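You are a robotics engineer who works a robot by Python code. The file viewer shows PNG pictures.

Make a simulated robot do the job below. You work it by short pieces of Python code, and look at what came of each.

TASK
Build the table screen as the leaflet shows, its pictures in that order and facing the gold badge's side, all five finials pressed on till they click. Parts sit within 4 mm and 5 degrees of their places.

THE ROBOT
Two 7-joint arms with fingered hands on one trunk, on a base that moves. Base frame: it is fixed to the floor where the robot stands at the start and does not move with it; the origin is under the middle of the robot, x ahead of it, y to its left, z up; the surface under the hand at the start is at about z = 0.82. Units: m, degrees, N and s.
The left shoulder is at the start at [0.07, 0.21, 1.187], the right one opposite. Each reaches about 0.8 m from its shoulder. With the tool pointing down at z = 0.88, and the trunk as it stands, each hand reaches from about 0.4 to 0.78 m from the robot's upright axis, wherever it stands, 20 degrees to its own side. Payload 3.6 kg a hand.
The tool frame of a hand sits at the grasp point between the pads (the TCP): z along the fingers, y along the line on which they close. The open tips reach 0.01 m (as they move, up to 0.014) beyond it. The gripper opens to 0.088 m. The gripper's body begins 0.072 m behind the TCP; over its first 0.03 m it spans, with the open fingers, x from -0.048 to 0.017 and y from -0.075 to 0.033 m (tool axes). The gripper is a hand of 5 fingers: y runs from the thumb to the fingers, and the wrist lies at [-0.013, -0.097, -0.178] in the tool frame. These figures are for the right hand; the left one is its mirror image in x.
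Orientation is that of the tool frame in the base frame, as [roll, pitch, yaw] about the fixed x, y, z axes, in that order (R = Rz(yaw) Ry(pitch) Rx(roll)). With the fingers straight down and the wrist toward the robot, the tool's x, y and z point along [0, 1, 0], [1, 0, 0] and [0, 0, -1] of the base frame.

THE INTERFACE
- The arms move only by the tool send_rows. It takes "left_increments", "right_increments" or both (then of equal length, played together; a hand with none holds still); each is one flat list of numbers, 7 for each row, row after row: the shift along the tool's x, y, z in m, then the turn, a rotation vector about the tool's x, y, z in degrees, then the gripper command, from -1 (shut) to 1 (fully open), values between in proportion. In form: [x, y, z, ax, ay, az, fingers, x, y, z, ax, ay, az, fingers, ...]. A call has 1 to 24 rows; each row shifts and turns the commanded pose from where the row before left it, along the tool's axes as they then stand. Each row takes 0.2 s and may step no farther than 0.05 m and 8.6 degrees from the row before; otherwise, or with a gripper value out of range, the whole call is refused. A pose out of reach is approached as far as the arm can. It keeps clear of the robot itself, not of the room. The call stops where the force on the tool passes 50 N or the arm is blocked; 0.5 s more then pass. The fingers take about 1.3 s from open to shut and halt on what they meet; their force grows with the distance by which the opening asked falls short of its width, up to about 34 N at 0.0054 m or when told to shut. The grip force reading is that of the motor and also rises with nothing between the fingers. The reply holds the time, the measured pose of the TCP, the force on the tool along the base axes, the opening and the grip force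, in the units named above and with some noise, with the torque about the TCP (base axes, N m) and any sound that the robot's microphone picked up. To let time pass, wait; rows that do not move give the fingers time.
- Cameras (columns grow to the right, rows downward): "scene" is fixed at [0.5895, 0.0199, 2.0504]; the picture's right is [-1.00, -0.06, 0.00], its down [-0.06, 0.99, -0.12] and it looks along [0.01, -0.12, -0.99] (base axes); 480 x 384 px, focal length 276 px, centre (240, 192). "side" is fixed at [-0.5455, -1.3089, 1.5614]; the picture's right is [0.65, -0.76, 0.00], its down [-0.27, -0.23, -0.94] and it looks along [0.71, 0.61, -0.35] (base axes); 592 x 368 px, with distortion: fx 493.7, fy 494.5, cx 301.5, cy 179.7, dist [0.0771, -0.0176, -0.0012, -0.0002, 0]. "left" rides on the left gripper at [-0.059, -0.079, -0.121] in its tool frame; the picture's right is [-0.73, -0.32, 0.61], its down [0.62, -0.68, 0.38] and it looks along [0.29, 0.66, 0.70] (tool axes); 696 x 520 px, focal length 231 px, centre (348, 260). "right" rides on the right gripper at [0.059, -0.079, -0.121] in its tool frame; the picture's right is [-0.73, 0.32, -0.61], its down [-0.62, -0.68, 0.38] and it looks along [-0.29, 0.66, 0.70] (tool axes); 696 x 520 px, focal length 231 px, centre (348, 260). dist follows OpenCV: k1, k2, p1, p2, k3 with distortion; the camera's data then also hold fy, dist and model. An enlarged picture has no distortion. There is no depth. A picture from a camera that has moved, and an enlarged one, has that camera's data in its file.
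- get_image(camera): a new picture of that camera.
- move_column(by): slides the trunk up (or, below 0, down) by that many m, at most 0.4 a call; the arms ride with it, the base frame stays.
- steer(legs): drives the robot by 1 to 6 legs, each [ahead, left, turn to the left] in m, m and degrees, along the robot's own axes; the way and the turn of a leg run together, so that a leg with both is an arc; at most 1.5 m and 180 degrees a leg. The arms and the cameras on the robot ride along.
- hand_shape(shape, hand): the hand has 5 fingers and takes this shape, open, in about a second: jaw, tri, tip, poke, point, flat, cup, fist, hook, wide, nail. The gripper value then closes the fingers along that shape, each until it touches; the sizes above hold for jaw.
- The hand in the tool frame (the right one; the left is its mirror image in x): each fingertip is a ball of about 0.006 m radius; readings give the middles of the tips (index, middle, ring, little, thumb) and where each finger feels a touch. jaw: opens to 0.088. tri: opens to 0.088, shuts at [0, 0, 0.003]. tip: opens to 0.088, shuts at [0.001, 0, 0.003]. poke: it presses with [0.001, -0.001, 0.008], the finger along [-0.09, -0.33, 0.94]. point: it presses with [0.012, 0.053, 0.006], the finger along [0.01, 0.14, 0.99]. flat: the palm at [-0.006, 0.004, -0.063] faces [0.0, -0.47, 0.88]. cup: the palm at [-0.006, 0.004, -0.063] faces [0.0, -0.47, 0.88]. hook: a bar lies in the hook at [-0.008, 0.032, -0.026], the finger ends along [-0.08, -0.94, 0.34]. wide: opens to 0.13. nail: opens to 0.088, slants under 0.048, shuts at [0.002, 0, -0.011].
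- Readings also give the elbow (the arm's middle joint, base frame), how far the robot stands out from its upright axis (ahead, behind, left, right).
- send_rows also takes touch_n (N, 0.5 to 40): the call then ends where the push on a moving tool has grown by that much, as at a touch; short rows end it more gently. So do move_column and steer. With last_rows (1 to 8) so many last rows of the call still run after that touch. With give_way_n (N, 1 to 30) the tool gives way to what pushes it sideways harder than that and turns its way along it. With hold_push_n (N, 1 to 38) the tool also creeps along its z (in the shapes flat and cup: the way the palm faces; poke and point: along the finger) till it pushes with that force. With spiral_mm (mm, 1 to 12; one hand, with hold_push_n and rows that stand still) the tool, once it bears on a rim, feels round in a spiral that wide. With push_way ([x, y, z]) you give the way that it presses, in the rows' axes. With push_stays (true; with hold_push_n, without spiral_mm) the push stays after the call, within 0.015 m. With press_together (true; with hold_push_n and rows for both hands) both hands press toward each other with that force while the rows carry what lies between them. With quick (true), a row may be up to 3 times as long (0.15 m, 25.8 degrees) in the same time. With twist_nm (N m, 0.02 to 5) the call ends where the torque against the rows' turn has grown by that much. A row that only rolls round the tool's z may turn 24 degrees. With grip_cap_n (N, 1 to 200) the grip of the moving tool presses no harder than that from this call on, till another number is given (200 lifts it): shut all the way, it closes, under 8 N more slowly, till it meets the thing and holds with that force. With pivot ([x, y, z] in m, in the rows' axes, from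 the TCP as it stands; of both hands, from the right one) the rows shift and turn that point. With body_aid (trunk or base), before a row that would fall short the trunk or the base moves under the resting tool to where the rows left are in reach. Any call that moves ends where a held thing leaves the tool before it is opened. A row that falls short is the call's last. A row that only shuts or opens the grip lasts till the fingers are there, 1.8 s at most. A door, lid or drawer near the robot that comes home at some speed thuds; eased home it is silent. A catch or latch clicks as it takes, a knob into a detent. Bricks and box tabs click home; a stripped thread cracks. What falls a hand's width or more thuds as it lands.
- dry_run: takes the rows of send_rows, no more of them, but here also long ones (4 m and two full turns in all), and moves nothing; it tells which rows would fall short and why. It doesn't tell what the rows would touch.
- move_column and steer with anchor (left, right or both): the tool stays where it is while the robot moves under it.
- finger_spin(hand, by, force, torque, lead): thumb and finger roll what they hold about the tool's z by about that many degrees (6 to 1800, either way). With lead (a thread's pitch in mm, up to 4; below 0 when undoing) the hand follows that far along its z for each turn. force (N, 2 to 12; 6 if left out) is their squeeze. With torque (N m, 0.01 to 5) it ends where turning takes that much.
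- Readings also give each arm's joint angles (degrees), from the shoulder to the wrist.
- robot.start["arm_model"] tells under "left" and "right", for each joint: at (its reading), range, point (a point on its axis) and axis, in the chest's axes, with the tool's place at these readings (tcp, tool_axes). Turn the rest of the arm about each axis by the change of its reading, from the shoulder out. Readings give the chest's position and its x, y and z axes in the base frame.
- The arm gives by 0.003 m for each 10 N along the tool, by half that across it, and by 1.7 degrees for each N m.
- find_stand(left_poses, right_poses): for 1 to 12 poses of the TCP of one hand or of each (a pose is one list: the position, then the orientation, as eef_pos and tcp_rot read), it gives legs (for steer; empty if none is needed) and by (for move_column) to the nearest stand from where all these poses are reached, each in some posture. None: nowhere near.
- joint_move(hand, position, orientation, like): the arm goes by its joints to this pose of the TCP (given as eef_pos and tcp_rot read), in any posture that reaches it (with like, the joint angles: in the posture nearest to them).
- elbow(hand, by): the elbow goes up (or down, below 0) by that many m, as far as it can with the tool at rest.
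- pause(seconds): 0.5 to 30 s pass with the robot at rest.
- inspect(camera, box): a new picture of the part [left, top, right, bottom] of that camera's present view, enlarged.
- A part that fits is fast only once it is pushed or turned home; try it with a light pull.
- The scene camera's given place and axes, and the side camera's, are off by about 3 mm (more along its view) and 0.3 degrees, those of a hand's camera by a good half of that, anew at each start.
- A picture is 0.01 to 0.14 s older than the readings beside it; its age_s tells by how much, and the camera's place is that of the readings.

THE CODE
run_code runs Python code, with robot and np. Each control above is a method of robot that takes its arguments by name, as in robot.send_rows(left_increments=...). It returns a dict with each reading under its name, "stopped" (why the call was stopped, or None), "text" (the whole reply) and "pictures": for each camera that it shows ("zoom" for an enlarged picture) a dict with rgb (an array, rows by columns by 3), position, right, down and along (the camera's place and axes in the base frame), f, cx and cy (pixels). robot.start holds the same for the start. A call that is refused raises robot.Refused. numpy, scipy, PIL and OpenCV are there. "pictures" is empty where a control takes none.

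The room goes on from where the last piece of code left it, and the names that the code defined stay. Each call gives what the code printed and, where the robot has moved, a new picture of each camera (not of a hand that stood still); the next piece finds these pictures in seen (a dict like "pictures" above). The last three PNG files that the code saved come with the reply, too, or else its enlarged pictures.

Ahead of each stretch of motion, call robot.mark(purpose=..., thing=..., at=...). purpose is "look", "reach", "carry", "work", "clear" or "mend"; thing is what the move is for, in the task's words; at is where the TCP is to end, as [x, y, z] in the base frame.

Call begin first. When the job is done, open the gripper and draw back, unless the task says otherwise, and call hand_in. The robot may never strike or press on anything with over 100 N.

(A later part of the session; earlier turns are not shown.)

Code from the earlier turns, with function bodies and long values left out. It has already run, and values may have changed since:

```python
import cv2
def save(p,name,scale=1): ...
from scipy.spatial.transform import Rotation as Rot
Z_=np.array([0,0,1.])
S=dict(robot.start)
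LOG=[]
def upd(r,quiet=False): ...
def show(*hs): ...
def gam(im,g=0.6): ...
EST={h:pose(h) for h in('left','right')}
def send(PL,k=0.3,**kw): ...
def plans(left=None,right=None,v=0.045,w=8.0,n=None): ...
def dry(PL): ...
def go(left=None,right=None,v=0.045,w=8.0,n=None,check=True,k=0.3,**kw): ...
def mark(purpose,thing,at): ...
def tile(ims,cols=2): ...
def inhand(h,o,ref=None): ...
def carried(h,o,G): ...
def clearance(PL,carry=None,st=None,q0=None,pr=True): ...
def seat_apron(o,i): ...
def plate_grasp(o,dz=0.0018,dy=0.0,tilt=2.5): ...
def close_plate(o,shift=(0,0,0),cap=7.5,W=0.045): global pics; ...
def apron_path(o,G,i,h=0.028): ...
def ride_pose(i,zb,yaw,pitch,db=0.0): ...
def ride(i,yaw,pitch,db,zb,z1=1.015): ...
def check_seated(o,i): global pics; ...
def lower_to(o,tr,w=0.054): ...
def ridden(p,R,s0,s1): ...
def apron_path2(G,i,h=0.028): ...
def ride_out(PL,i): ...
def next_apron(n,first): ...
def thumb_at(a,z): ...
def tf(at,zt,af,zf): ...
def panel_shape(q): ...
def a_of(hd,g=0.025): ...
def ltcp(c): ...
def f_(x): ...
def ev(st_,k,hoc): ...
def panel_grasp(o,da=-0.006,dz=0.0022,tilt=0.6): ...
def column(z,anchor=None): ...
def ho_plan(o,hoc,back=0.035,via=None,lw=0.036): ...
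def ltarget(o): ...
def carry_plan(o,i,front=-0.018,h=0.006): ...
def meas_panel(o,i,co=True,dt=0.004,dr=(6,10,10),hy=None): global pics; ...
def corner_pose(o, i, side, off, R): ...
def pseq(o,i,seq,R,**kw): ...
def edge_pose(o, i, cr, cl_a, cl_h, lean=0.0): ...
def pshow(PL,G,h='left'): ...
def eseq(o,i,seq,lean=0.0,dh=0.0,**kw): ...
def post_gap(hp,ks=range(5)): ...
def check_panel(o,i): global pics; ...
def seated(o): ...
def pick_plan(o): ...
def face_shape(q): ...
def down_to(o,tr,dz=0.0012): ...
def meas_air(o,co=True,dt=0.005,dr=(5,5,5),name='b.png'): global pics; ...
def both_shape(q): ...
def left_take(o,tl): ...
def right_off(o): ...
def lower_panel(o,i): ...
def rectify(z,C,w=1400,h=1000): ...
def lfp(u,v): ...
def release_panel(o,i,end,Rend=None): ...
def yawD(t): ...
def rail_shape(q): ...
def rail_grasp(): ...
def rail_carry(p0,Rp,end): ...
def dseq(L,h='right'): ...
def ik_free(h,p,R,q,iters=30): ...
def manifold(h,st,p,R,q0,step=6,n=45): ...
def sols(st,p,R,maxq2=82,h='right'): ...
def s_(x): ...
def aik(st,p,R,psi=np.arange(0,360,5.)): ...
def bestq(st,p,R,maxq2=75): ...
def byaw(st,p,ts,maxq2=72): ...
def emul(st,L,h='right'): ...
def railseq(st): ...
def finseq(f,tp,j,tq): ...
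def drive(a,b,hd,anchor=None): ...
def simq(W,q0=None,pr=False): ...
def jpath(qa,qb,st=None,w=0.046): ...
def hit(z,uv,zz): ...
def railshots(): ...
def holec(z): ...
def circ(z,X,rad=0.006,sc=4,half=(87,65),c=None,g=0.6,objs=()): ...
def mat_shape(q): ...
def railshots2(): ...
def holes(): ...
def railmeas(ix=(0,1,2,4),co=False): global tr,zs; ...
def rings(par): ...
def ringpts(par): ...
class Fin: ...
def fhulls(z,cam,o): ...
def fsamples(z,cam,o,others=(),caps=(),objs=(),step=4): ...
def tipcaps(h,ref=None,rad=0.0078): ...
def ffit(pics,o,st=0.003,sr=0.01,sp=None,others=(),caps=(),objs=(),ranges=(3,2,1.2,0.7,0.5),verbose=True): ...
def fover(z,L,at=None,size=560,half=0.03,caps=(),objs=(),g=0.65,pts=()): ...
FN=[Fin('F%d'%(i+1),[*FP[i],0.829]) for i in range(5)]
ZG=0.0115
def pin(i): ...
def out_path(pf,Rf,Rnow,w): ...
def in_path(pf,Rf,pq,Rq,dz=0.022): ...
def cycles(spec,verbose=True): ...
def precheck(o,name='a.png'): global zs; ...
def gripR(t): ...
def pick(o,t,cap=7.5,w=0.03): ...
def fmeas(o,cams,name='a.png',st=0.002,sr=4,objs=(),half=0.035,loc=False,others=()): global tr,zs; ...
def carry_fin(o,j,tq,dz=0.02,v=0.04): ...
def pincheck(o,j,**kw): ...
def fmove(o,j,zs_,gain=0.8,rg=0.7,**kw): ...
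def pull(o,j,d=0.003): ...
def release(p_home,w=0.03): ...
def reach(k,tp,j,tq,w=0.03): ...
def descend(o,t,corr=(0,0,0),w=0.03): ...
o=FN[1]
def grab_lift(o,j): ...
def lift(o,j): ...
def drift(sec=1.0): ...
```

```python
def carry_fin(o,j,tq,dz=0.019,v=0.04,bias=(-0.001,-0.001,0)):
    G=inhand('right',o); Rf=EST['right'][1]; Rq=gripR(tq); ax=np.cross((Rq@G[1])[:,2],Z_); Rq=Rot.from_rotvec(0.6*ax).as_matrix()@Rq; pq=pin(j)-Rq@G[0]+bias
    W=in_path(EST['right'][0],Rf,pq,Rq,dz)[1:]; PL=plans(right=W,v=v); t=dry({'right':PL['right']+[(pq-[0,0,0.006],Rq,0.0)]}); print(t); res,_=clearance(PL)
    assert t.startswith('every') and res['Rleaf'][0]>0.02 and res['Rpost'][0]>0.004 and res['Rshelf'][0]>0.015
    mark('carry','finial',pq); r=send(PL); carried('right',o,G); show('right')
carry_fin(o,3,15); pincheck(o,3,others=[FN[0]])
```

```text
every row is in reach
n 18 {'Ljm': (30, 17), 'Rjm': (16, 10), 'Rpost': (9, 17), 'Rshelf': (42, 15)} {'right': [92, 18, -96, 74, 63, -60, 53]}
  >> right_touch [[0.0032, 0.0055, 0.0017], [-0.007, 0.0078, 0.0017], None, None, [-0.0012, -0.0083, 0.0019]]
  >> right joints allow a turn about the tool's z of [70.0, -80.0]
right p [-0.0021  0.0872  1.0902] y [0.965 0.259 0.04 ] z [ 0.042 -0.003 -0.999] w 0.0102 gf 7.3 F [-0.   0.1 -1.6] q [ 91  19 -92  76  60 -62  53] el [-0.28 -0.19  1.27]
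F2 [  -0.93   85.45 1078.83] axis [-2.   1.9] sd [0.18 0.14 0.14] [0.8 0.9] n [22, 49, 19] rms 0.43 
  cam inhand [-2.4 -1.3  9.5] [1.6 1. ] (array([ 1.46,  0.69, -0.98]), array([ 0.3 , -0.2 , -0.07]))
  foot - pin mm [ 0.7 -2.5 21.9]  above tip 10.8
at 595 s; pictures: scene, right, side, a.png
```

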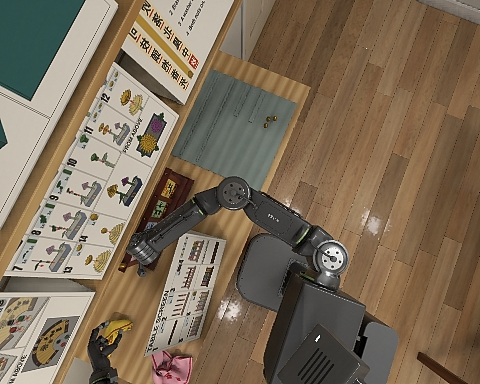

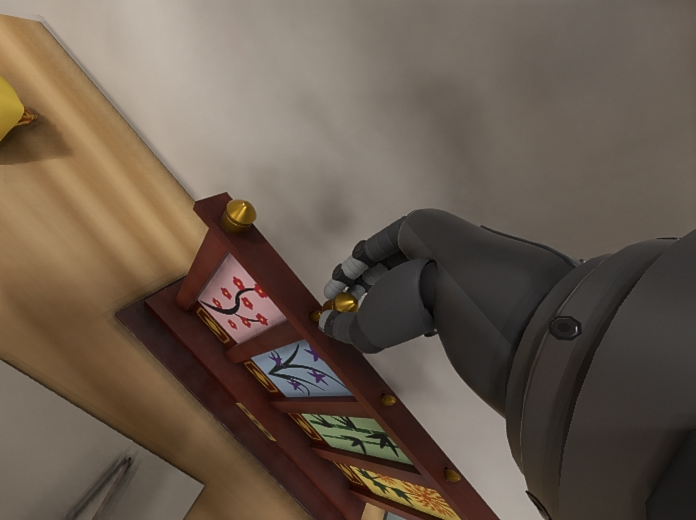

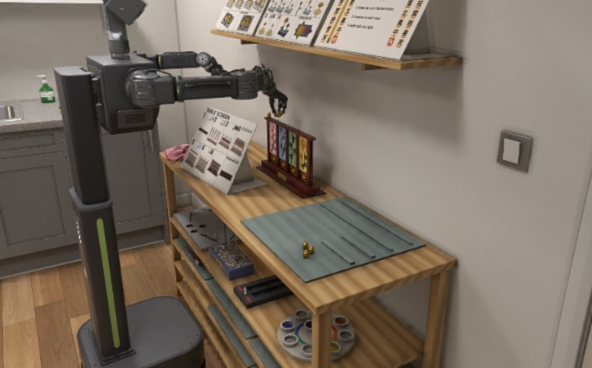

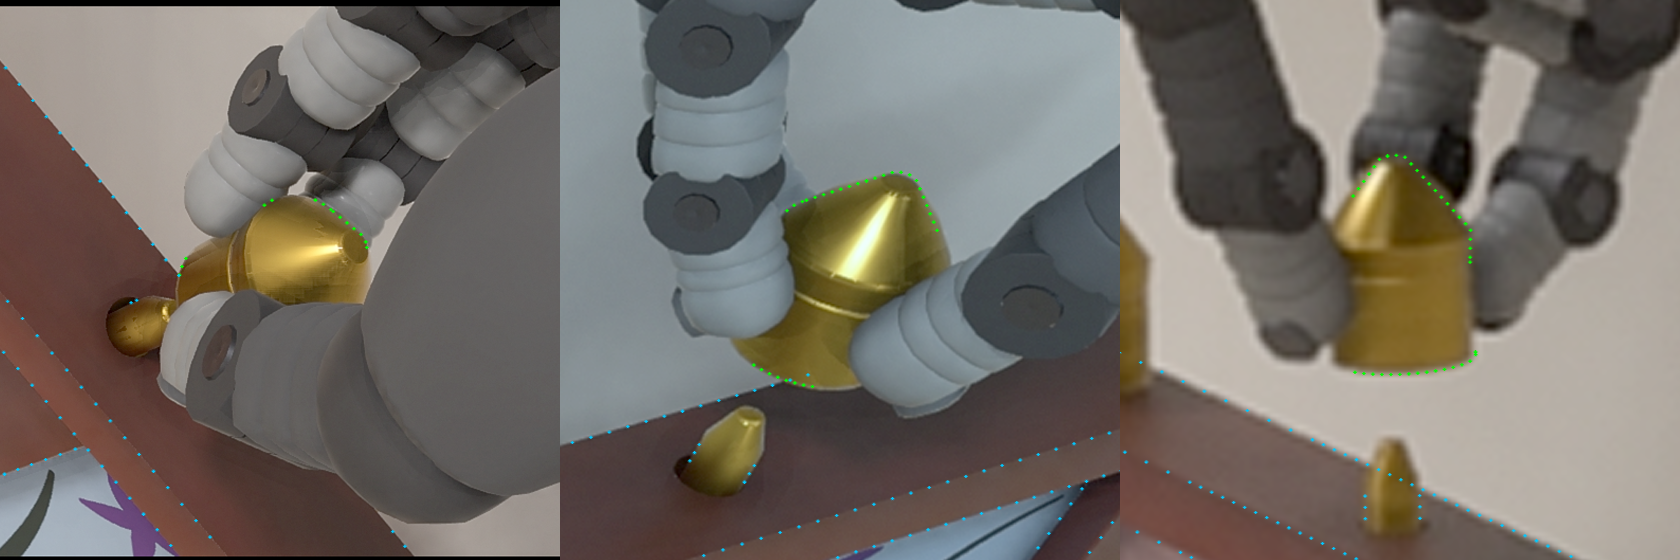

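```python
fmove(o,3,(1.0745,1.0705),gain=0.85,rg=0.3); pincheck(o,3,others=[FN[0]],sr=2)
```

```text
>> right_touch [[0.0041, 0.0048, 0.0013], [-0.0067, 0.0076, 0.002], None, None, [-0.0011, -0.0076, 0.0014]]
  >> right joints allow a turn about the tool's z of [70.0, -70.0]
right p [-0.0037  0.089   1.0831] y [0.965 0.259 0.03 ] z [ 0.03   0.001 -1.   ] w 0.0102 gf 7.4 F [-0.9  0.7 -0.9] q [ 90  19 -92  76  60 -62  53] el [-0.28 -0.19  1.27]
F2 [  -1.46   86.97 1071.92] axis [-1.8  2.3] sd [0.17 0.13 0.13] [0.8 0.9] n [20, 50, 20] rms 0.43 
  cam inhand [-2.7 -1.1  9.4] [2.3 0.7] (array([1.34, 0.32, 0.29]), array([-0.07, -0.08, -0.08]))
  foot - pin mm [ 0.2 -1.  15. ]  above tip 3.9
at 596 s; pictures: scene, right, side, a.png
```

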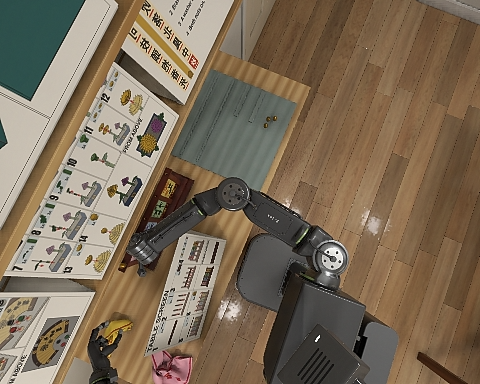

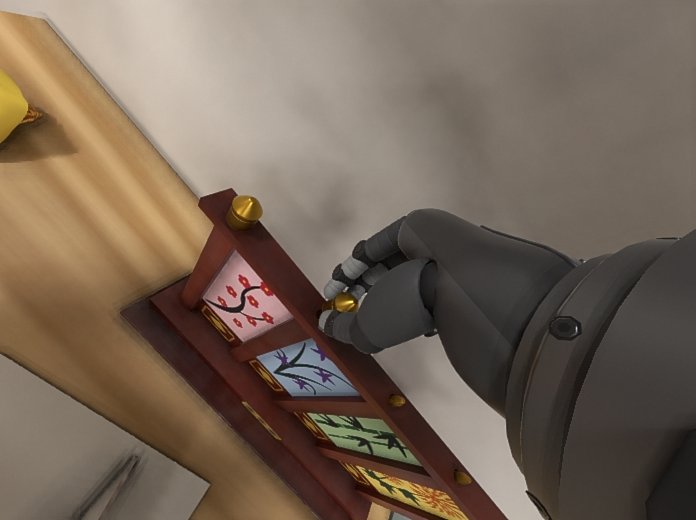

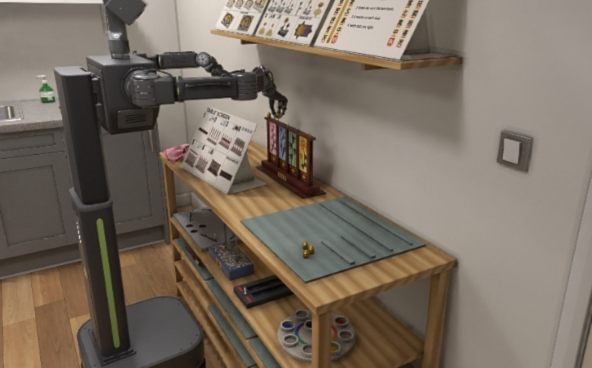

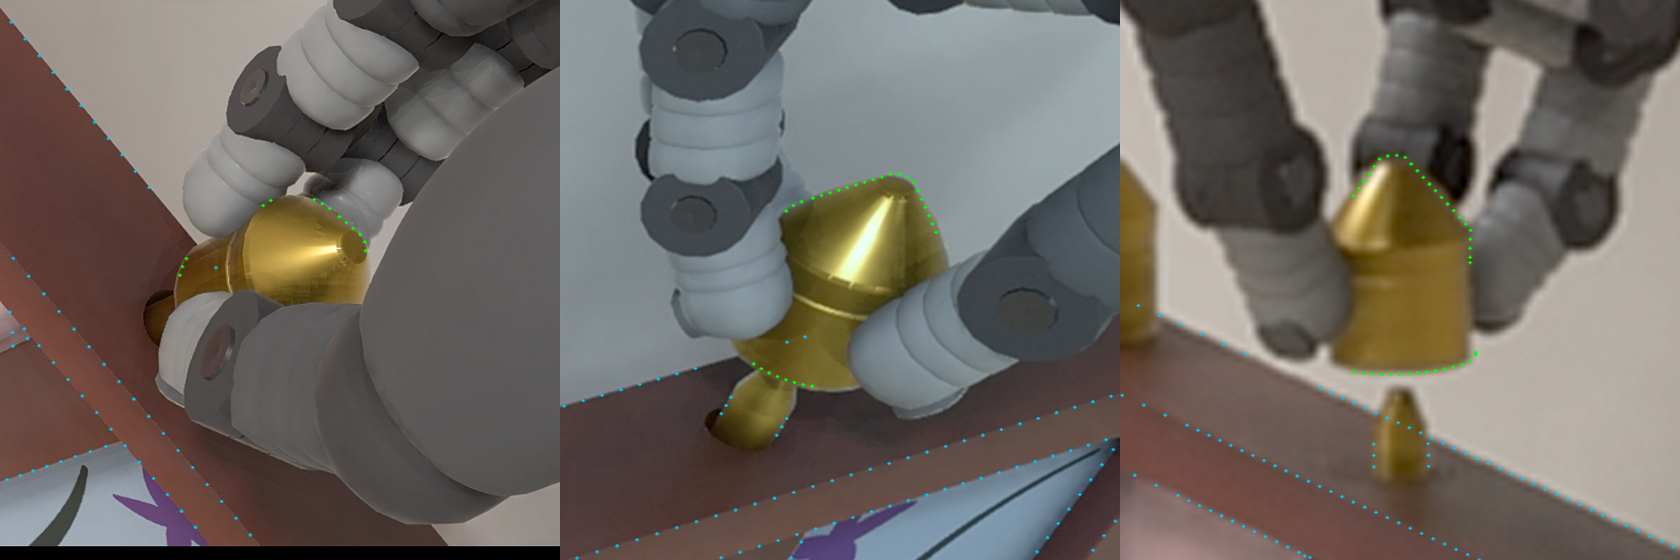

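```python
r=fmove(o,3,(1.069,1.066,1.0635,1.061,1.059,1.0575,1.056,1.0545,1.053),gain=0.6,rg=0.0,touch_n=3.5); pincheck(o,3,others=[FN[0]],sr=2,st=0.003)
```

```text
STOPPED: stopped in row 9 (right hand): the force on the tool changed by as much as was asked; the commanded pose now lies on the row's line, as far along as the tool got
  >> right_touch [[0.004, 0.0049, 0.0014], [-0.0068, 0.0078, 0.0024], None, None, [0.0, -0.0077, 0.0016]]
  >> right joints allow a turn about the tool's z of [70.0, -70.0]
  >> heard snap
  >> stopped in row 9 (right hand) the force on the tool changed by as much as was asked; the commanded pose now lies on the row's line, as far along as the tool got
right p [-0.003   0.0895  1.0675] y [0.966 0.257 0.03 ] z [ 0.031 -0.001 -1.   ] w 0.0104 gf 7.3 F [ 0.8 -0.1 -0.2] q [ 88  18 -93  75  59 -61  54] el [-0.27 -0.18  1.26]
F2 [  -1.13   87.67 1057.42] axis [-2.1  0.9] sd [0.18 0.15 0.14] [0.8 0.8] n [19, 46, 19] rms 0.42 
  cam inhand [-2.7 -0.9  9. ] [1. 0.] (array([ 1.79,  1.1 , -1.08]), array([ 0.12, -0.1 ,  0.03]))
  foot - pin mm [ 0.5 -0.3  0.5]  above tip -10.6
at 598 s; pictures: scene, right, side, a.png
```

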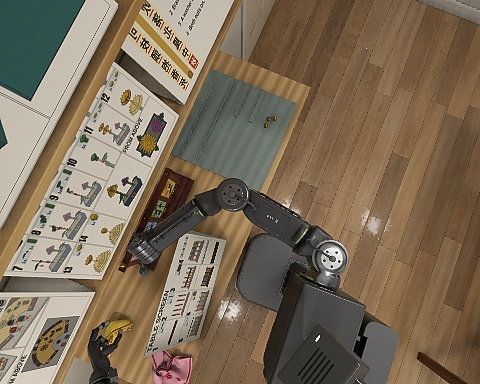

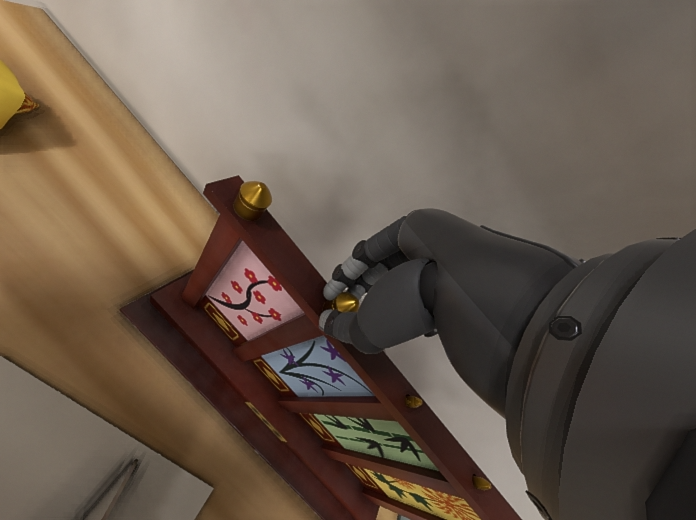

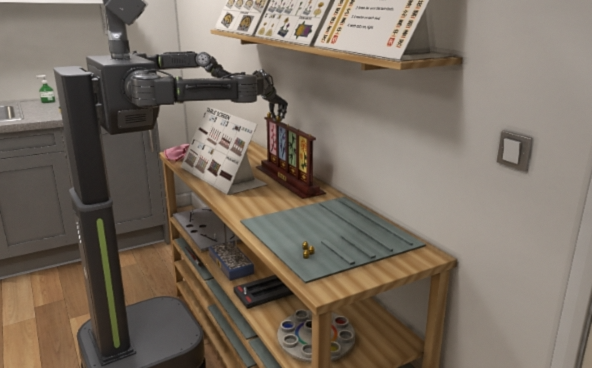

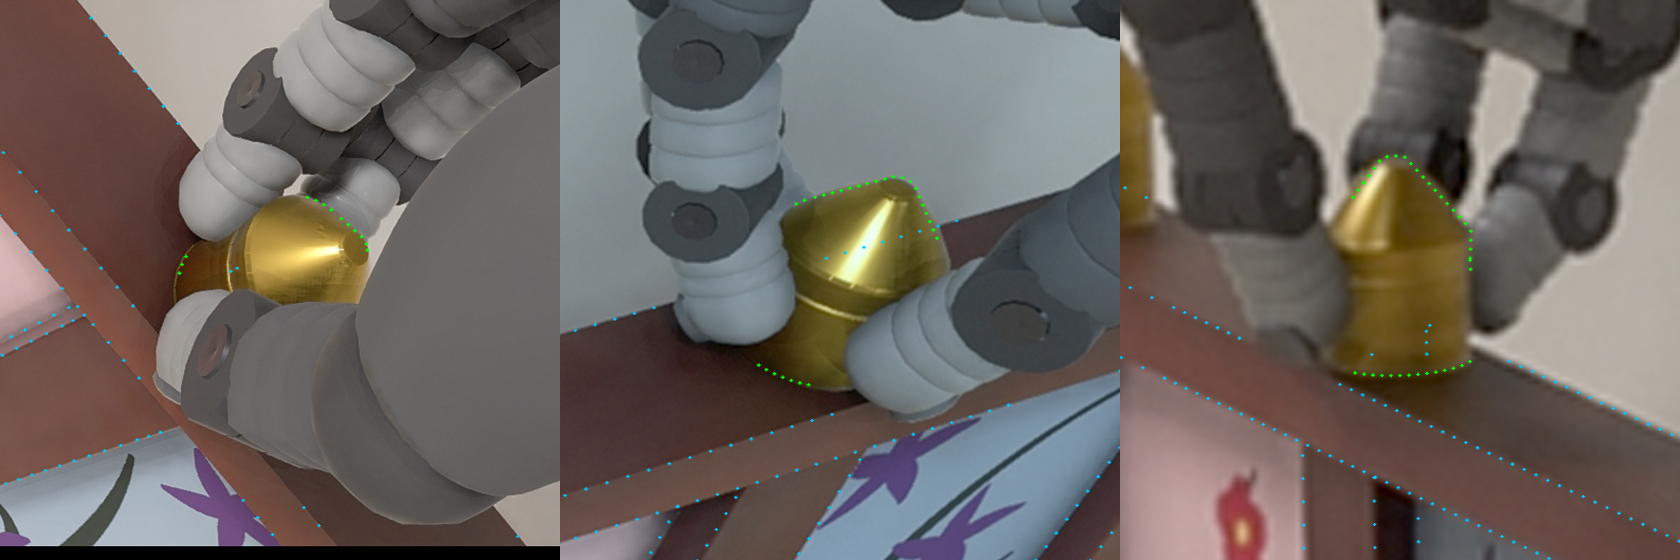

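```python
p_home=pull(o,3)
```

```text
STOPPED: stopped in row 4 (right hand): the force on the tool changed by as much as was asked; the commanded pose now lies on the row's line, as far along as the tool got
  >> left_mean force [0.24, 0.03, -0.01]
  >> right_mean force [0.09, 0.07, -2.63]
  >> right_touch [[0.0044, 0.0059, 0.0022], [-0.0068, 0.0079, 0.0022], None, None, [0.0001, -0.0079, 0.0007]]
  >> right joints allow a turn about the tool's z of [70.0, -70.0]
  >> stopped in row 4 (right hand) the force on the tool changed by as much as was asked; the commanded pose now lies on the row's line, as far along as the tool got
right p [-0.0035  0.09    1.069 ] y [0.965 0.259 0.03 ] z [ 0.03   0.001 -1.   ] w 0.0103 gf 7.9 F [-0.5  0.1 -3. ] q [ 89  19 -93  76  59 -61  54] el [-0.27 -0.19  1.26]
at 600 s; pictures: scene, side, a.png
```

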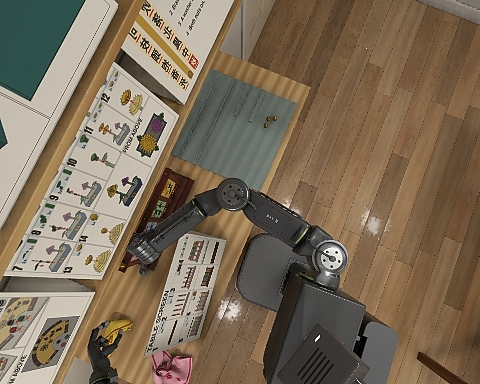

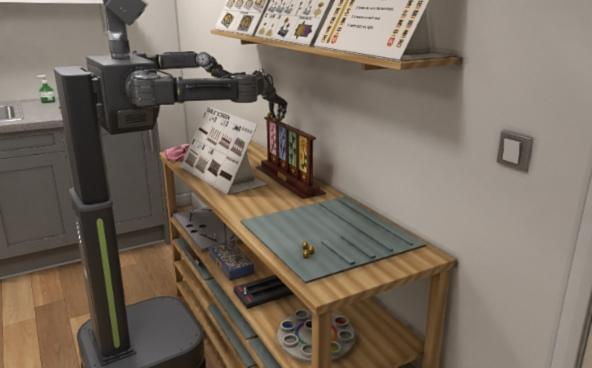

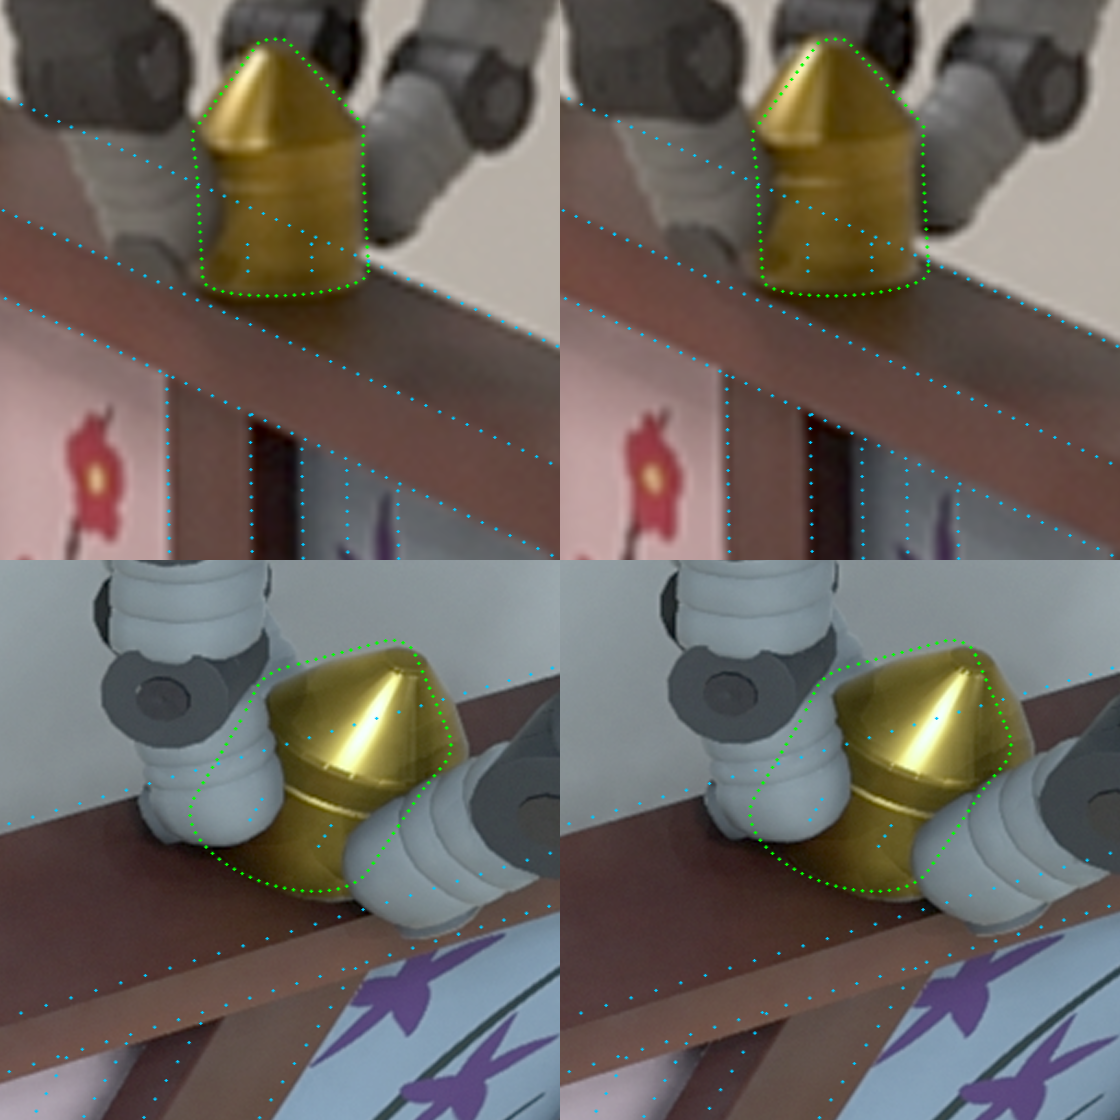

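```python
release(p_home); o.p=pin(3); o.R=np.eye(3)
reach(2,-30,2,15); precheck(FN[2])
```

```text
>> right_touch [[0.0039, 0.0051, 0.0025], [-0.0078, 0.0084, 0.0016], None, None, [-0.0001, -0.0077, 0.0015]]
  >> right joints allow a turn about the tool's z of [70.0, -70.0]
  >> left_mean force [0.16, -0.12, 0.59]
  >> right_mean force [-0.01, -0.22, 0.48]
  >> right joints allow a turn about the tool's z of [70.0, -70.0]
every row is in reach
n 20 {'Ljm': (30, 19), 'Rjm': (17, 6), 'Rpost': (16, 0), 'Rtable': (39, 19), 'Rshelf': (44, 2)} {'right': [29, 89, -74, 73, 68, -10, 45]}
  >> right joints allow a turn about the tool's z of [0.0, 0.0]
right p [-0.2521 -0.5734  0.8801] y [ 0.866 -0.498  0.037] z [ 0.033 -0.017 -0.999] w 0.0309 gf 0.1 F [-1.2  0.2  0.4] q [  59   91 -104   76   61  -11   52] el [-0.55 -0.44  1.25]
n 19 err 0.0 minmargin 13 J 6 maxq2 92 maxstep 10 [ 88  32 -92  81  62 -57  46] [-0.3  -0.25  1.26]
every row is in reach
cam [-248.83 -572.23  829.  ] axis [ 0. -0.] sd [0.07 0.08 0.05] [0. 0.] n [82] rms 0.31 
F3 [-250.56 -573.29  828.99] axis [-0. -0.] sd [0.2  0.31 0.05] [0. 0.] n [44] rms 0.4 
axis in hand (EST) [-0.1 -1.5 51.4] (array([-1.24, -0.33, -0.27]), array([ 0.03, -0.1 ,  0.07])) cam [ 1.3 -2.4 50.2]
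at 607 s; pictures: scene, right, side, a.png
```

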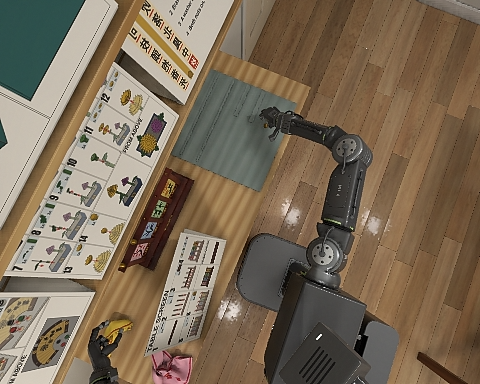

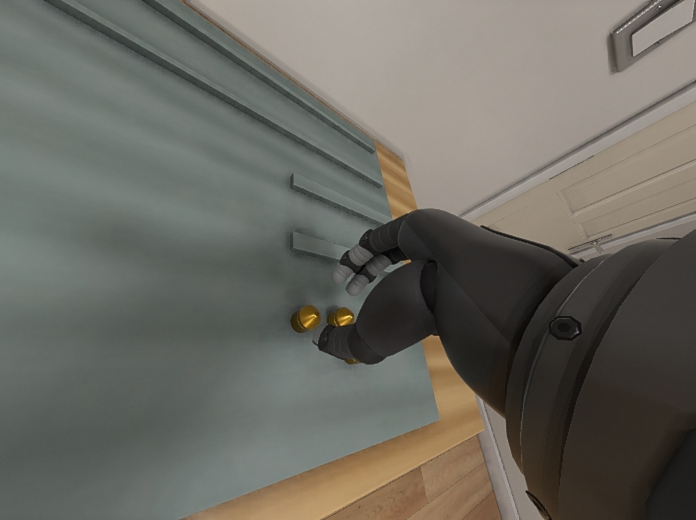

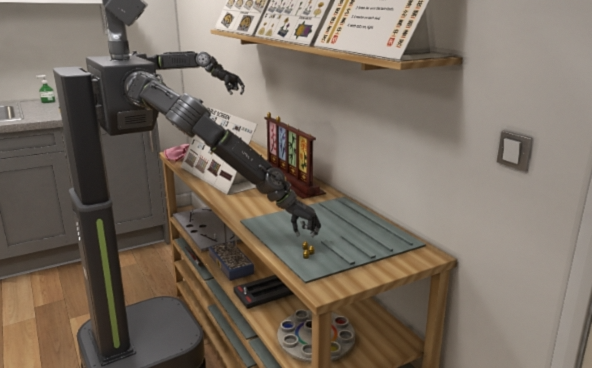

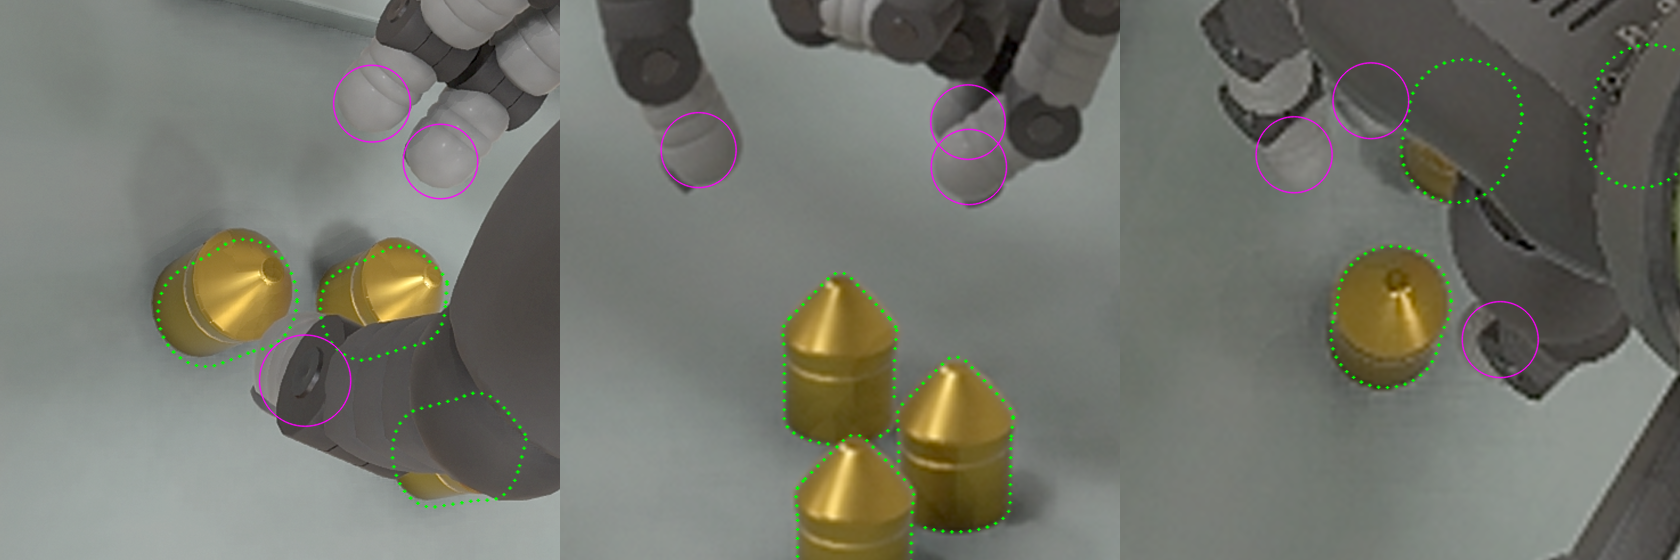

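```python
o=FN[2]; descend(o,-30,(0,0,0.0008))
```

```text
>> right joints allow a turn about the tool's z of [110.0, 0.0]
right p [-0.2481 -0.5727  0.8409] y [ 0.866 -0.498  0.035] z [ 0.031 -0.016 -0.999] w 0.0309 gf 0.0 F [0.6 0.5 0.8] q [  47   84 -100   67   42   -5   75] el [-0.52 -0.43  1.23]
measured - wanted [2.5 0.6 0.4] cam [ 2.8 -1.1  0.9]
at 608 s; pictures: scene, right, side, a.png
```

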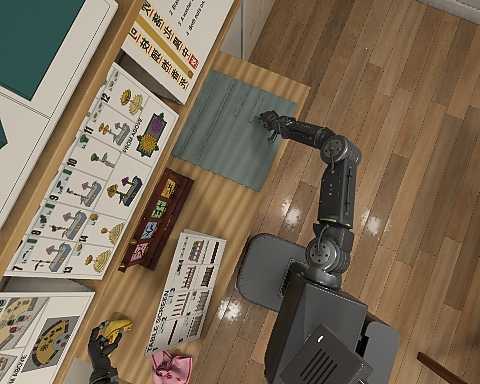

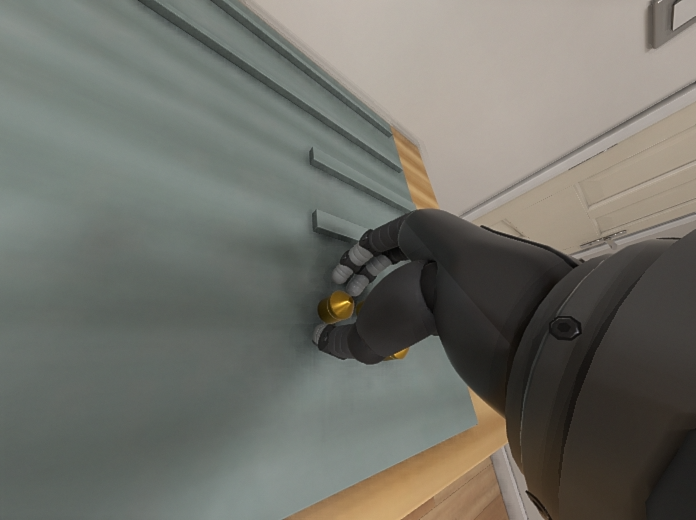

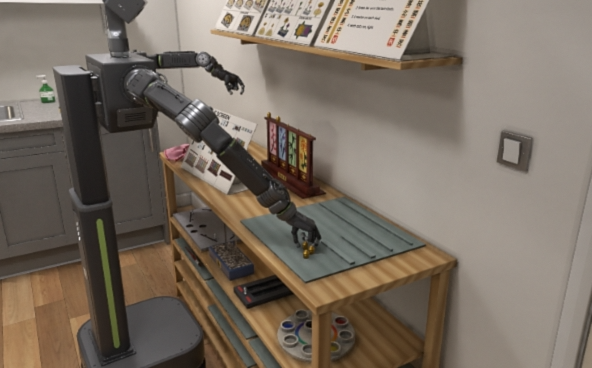

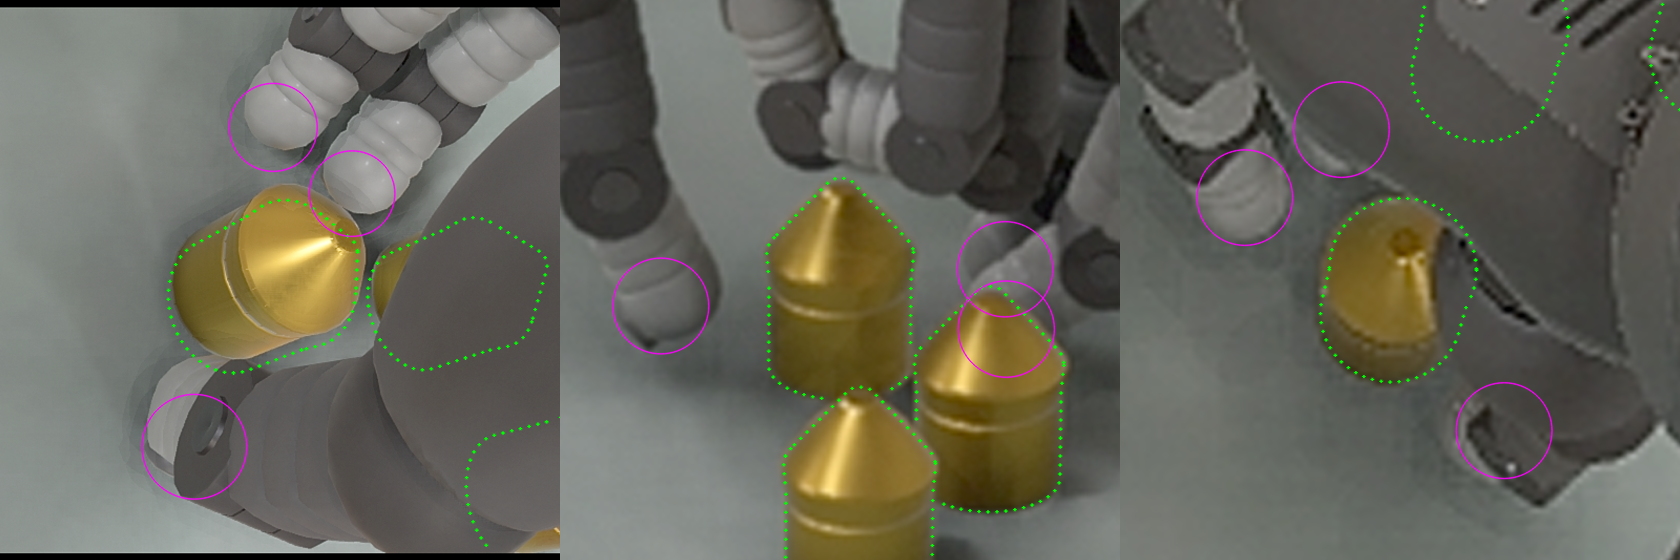

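```python
def grab(o,d=(0,0,0)):
    p,R=EST['right']; p=p+R@np.array(d); send({'right':[(p,R,0.027),(p,R,0.0),(p,R,0.0),(p,R,0.0)]},k=0,grip_cap_n=7.5); t=LOG[-1].get('right_touch'); show('right'); print(S['right_fingertips'])
    return bool(t and t[0] and t[1] and t[4])
if grab(o,(0,-0.001,0.0005)): lift(o,2)
else: fmeas(o,[('right',5),('side',6)],others=FN)
```

```text
>> left_mean force [0.2, 0.1, 0.23]
  >> right_mean force [-0.05, -0.2, 0.25]
  >> right_touch [[0.0054, 0.0071, 0.0021], [-0.0047, 0.0076, 0.0023], None, None, [0.0014, -0.0086, 0.0017]]
  >> right joints allow a turn about the tool's z of [110.0, 0.0]
right p [-0.2504 -0.5738  0.8403] y [ 0.865 -0.501  0.037] z [ 0.032 -0.018 -0.999] w 0.0109 gf 6.9 F [0.4 0.5 0.7] q [ 45  84 -97  68  39  -5  77] el [-0.52 -0.43  1.23]
[[0.0078, 0.0106, 0.0028], [-0.0085, 0.0101, 0.0028], [-0.0215, -0.0052, -0.0547], [-0.0312, -0.005, -0.0589], [0.0012, -0.0127, 0.0011]]
  >> right_touch [[0.0035, 0.0076, 0.0032], [-0.0062, 0.0068, 0.0028], None, None, [-0.0004, -0.0079, 0.0023]]
  >> right joints allow a turn about the tool's z of [0.0, 0.0]
right p [-0.2465 -0.5694  0.8812] y [ 0.865 -0.501  0.037] z [ 0.032 -0.018 -0.999] w 0.0103 gf 7.2 F [-0.5 -0.6 -0.1] q [  54   90 -100   75   56  -10   58] el [-0.54 -0.43  1.26]
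[[0.0071, 0.0098, 0.0024], [-0.0068, 0.0098, 0.0032], [-0.0208, -0.0043, -0.0551], [-0.0313, -0.0038, -0.0591], [0.0002, -0.0132, 0.0016]]
F3 [-246.42 -568.99  868.84] axis [ 1.1 -0.2] sd [0.14 0.15 0.17] [0.7 0.7] n [42, 20] rms 0.37 
  cam inhand [ 0.7 -1.2 10.8] [0.5 3.2] (array([ 1.03, -0.29, -1.24]), array([ 0.01, -0.16, -0.02]))
at 613 s; pictures: scene, right, side, a.png
```

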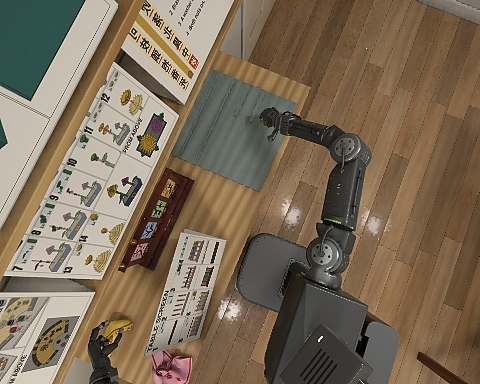

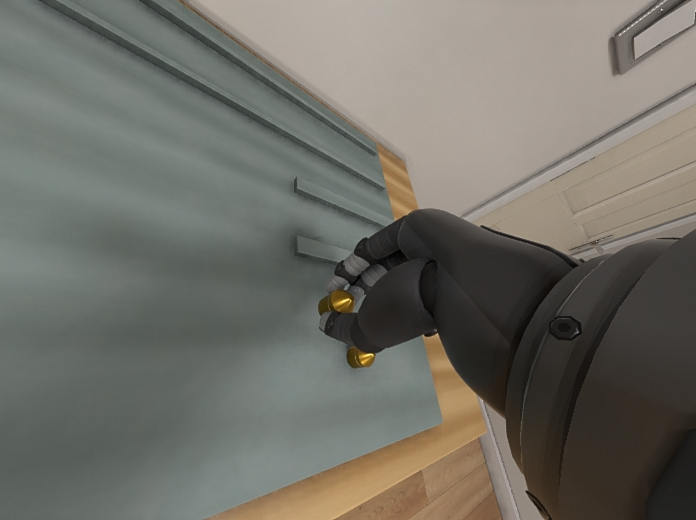

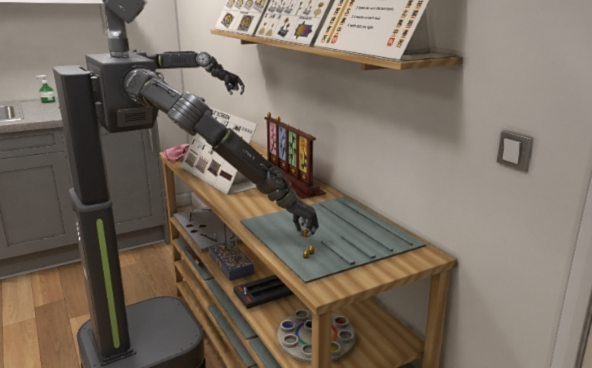

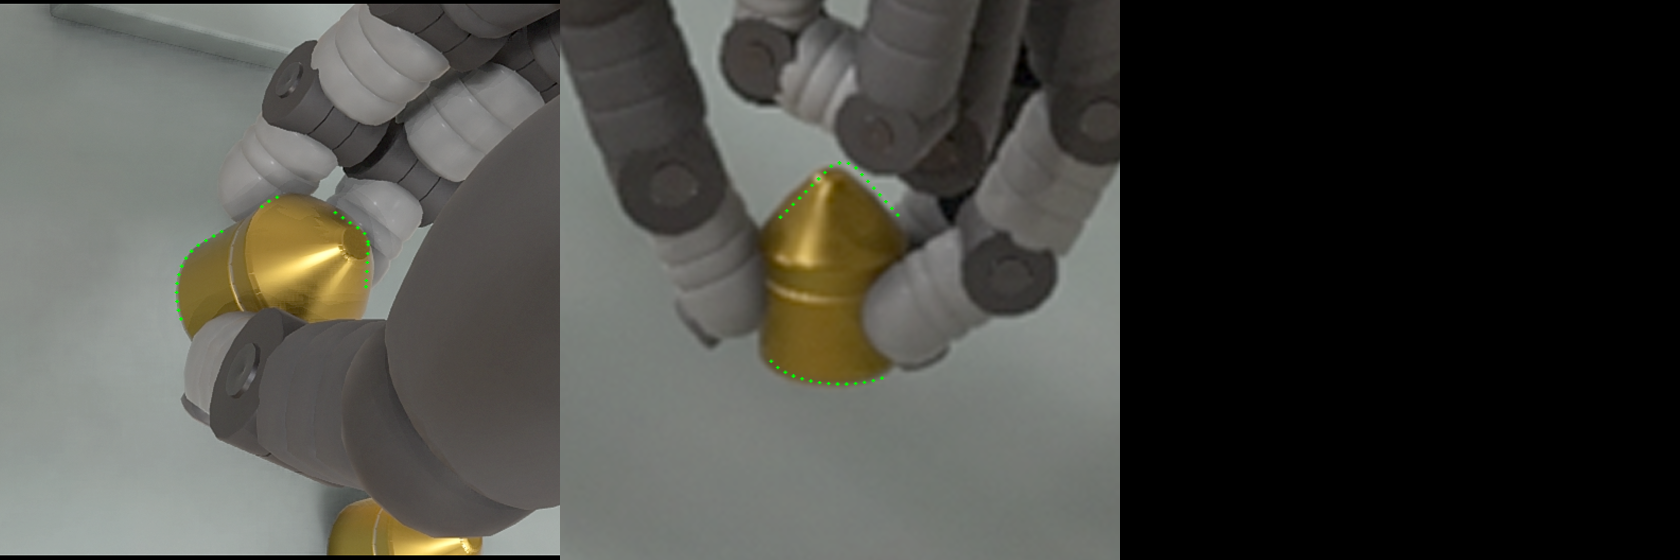

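```python
carry_fin(o,2,15,bias=(-0.001,0,0)); pincheck(o,2,others=FN[:2],sr=2)
```

```text
every row is in reach
n 19 {'Ljm': (31, 18), 'Rjm': (15, 12), 'Rpost': (8, 18), 'Rtable': (46, 0), 'Rshelf': (45, 16)} {'right': [88, 33, -91, 83, 62, -58, 46]}
  >> right_touch [[0.0046, 0.0082, 0.0026], [-0.005, 0.0075, 0.0016], None, None, [0.0009, -0.0074, 0.0026]]
  >> right joints allow a turn about the tool's z of [90.0, -80.0]
right p [-0.0035 -0.0001  1.0874] y [0.965 0.258 0.052] z [ 0.05   0.015 -0.999] w 0.0102 gf 7.7 F [-0.1 -0.1 -0.7] q [ 86  33 -87  85  59 -61  47] el [-0.3  -0.26  1.26]
F3 [  -2.99    1.73 1077.44] axis [-0.3  1.8] sd [0.12 0.09 0.1 ] [0.6 0.6] n [40, 57, 17] rms 0.39 
  cam inhand [ 1.1 -1.5  9.7] [1.9 3.2] (array([ 1.12,  1.79, -0.55]), array([-0.07, -0.22,  0.01]))
  foot - pin mm [-1.6  1.8 20.5]  above tip 9.4
at 617 s; pictures: scene, right, side, a.png
```

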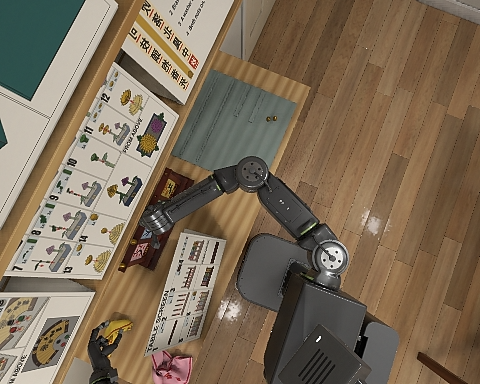

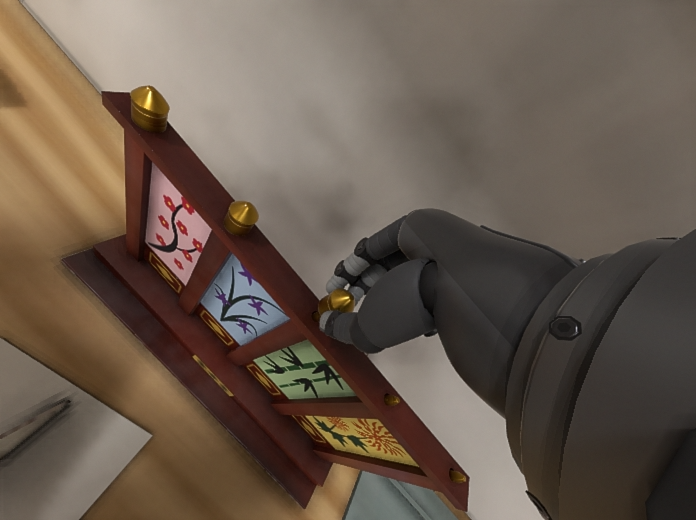

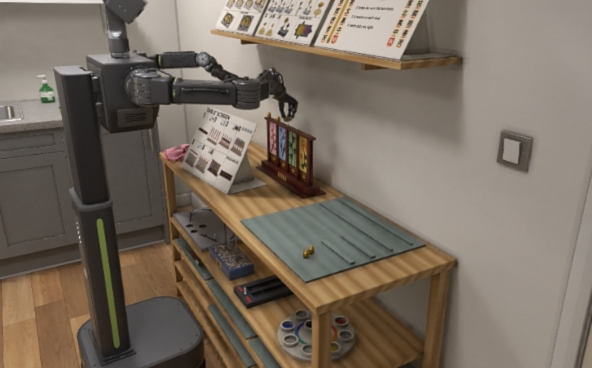

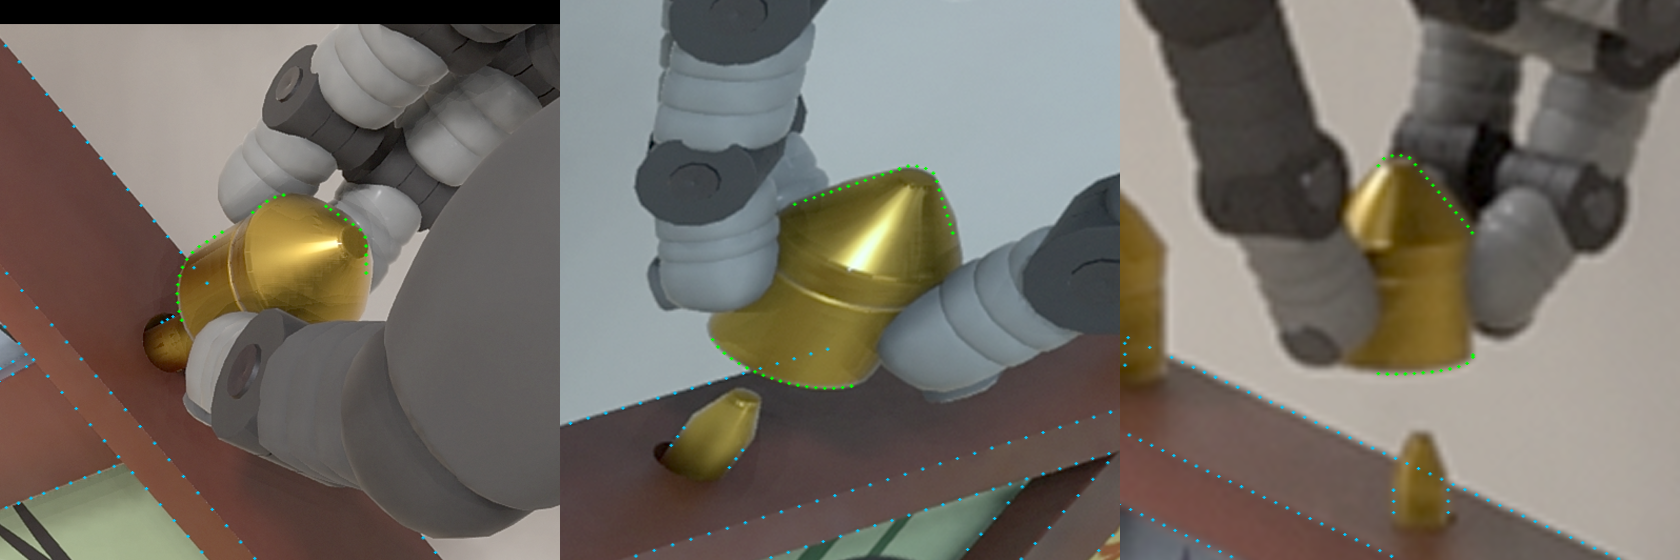

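```python
fmove(o,2,(1.074,1.0705),gain=0.85,rg=0.4); pincheck(o,2,others=FN[:2],sr=2)
```

```text
>> right_touch [[0.0048, 0.0079, 0.0034], [-0.0052, 0.0067, 0.0032], None, None, [-0.0003, -0.0095, 0.002]]
  >> right joints allow a turn about the tool's z of [90.0, -80.0]
right p [-0.0014 -0.0042  1.0819] y [0.965 0.26  0.045] z [ 0.04   0.025 -0.999] w 0.0107 gf 7.7 F [ 0.1 -0.5  0.3] q [ 85  34 -86  84  59 -60  46] el [-0.3  -0.26  1.25]
F3 [  -1.45   -1.8  1070.6 ] axis [-0.1  0.5] sd [0.12 0.08 0.11] [0.6 0.6] n [52, 60, 15] rms 0.4 
  cam inhand [ 1.3 -2.   9.6] [1.3 2.8] (array([ 1.84, -0.34, -0.56]), array([-0.07,  0.06,  0.02]))
  foot - pin mm [-0.  -1.7 13.7]  above tip 2.6
at 619 s; pictures: scene, right, side, a.png
```

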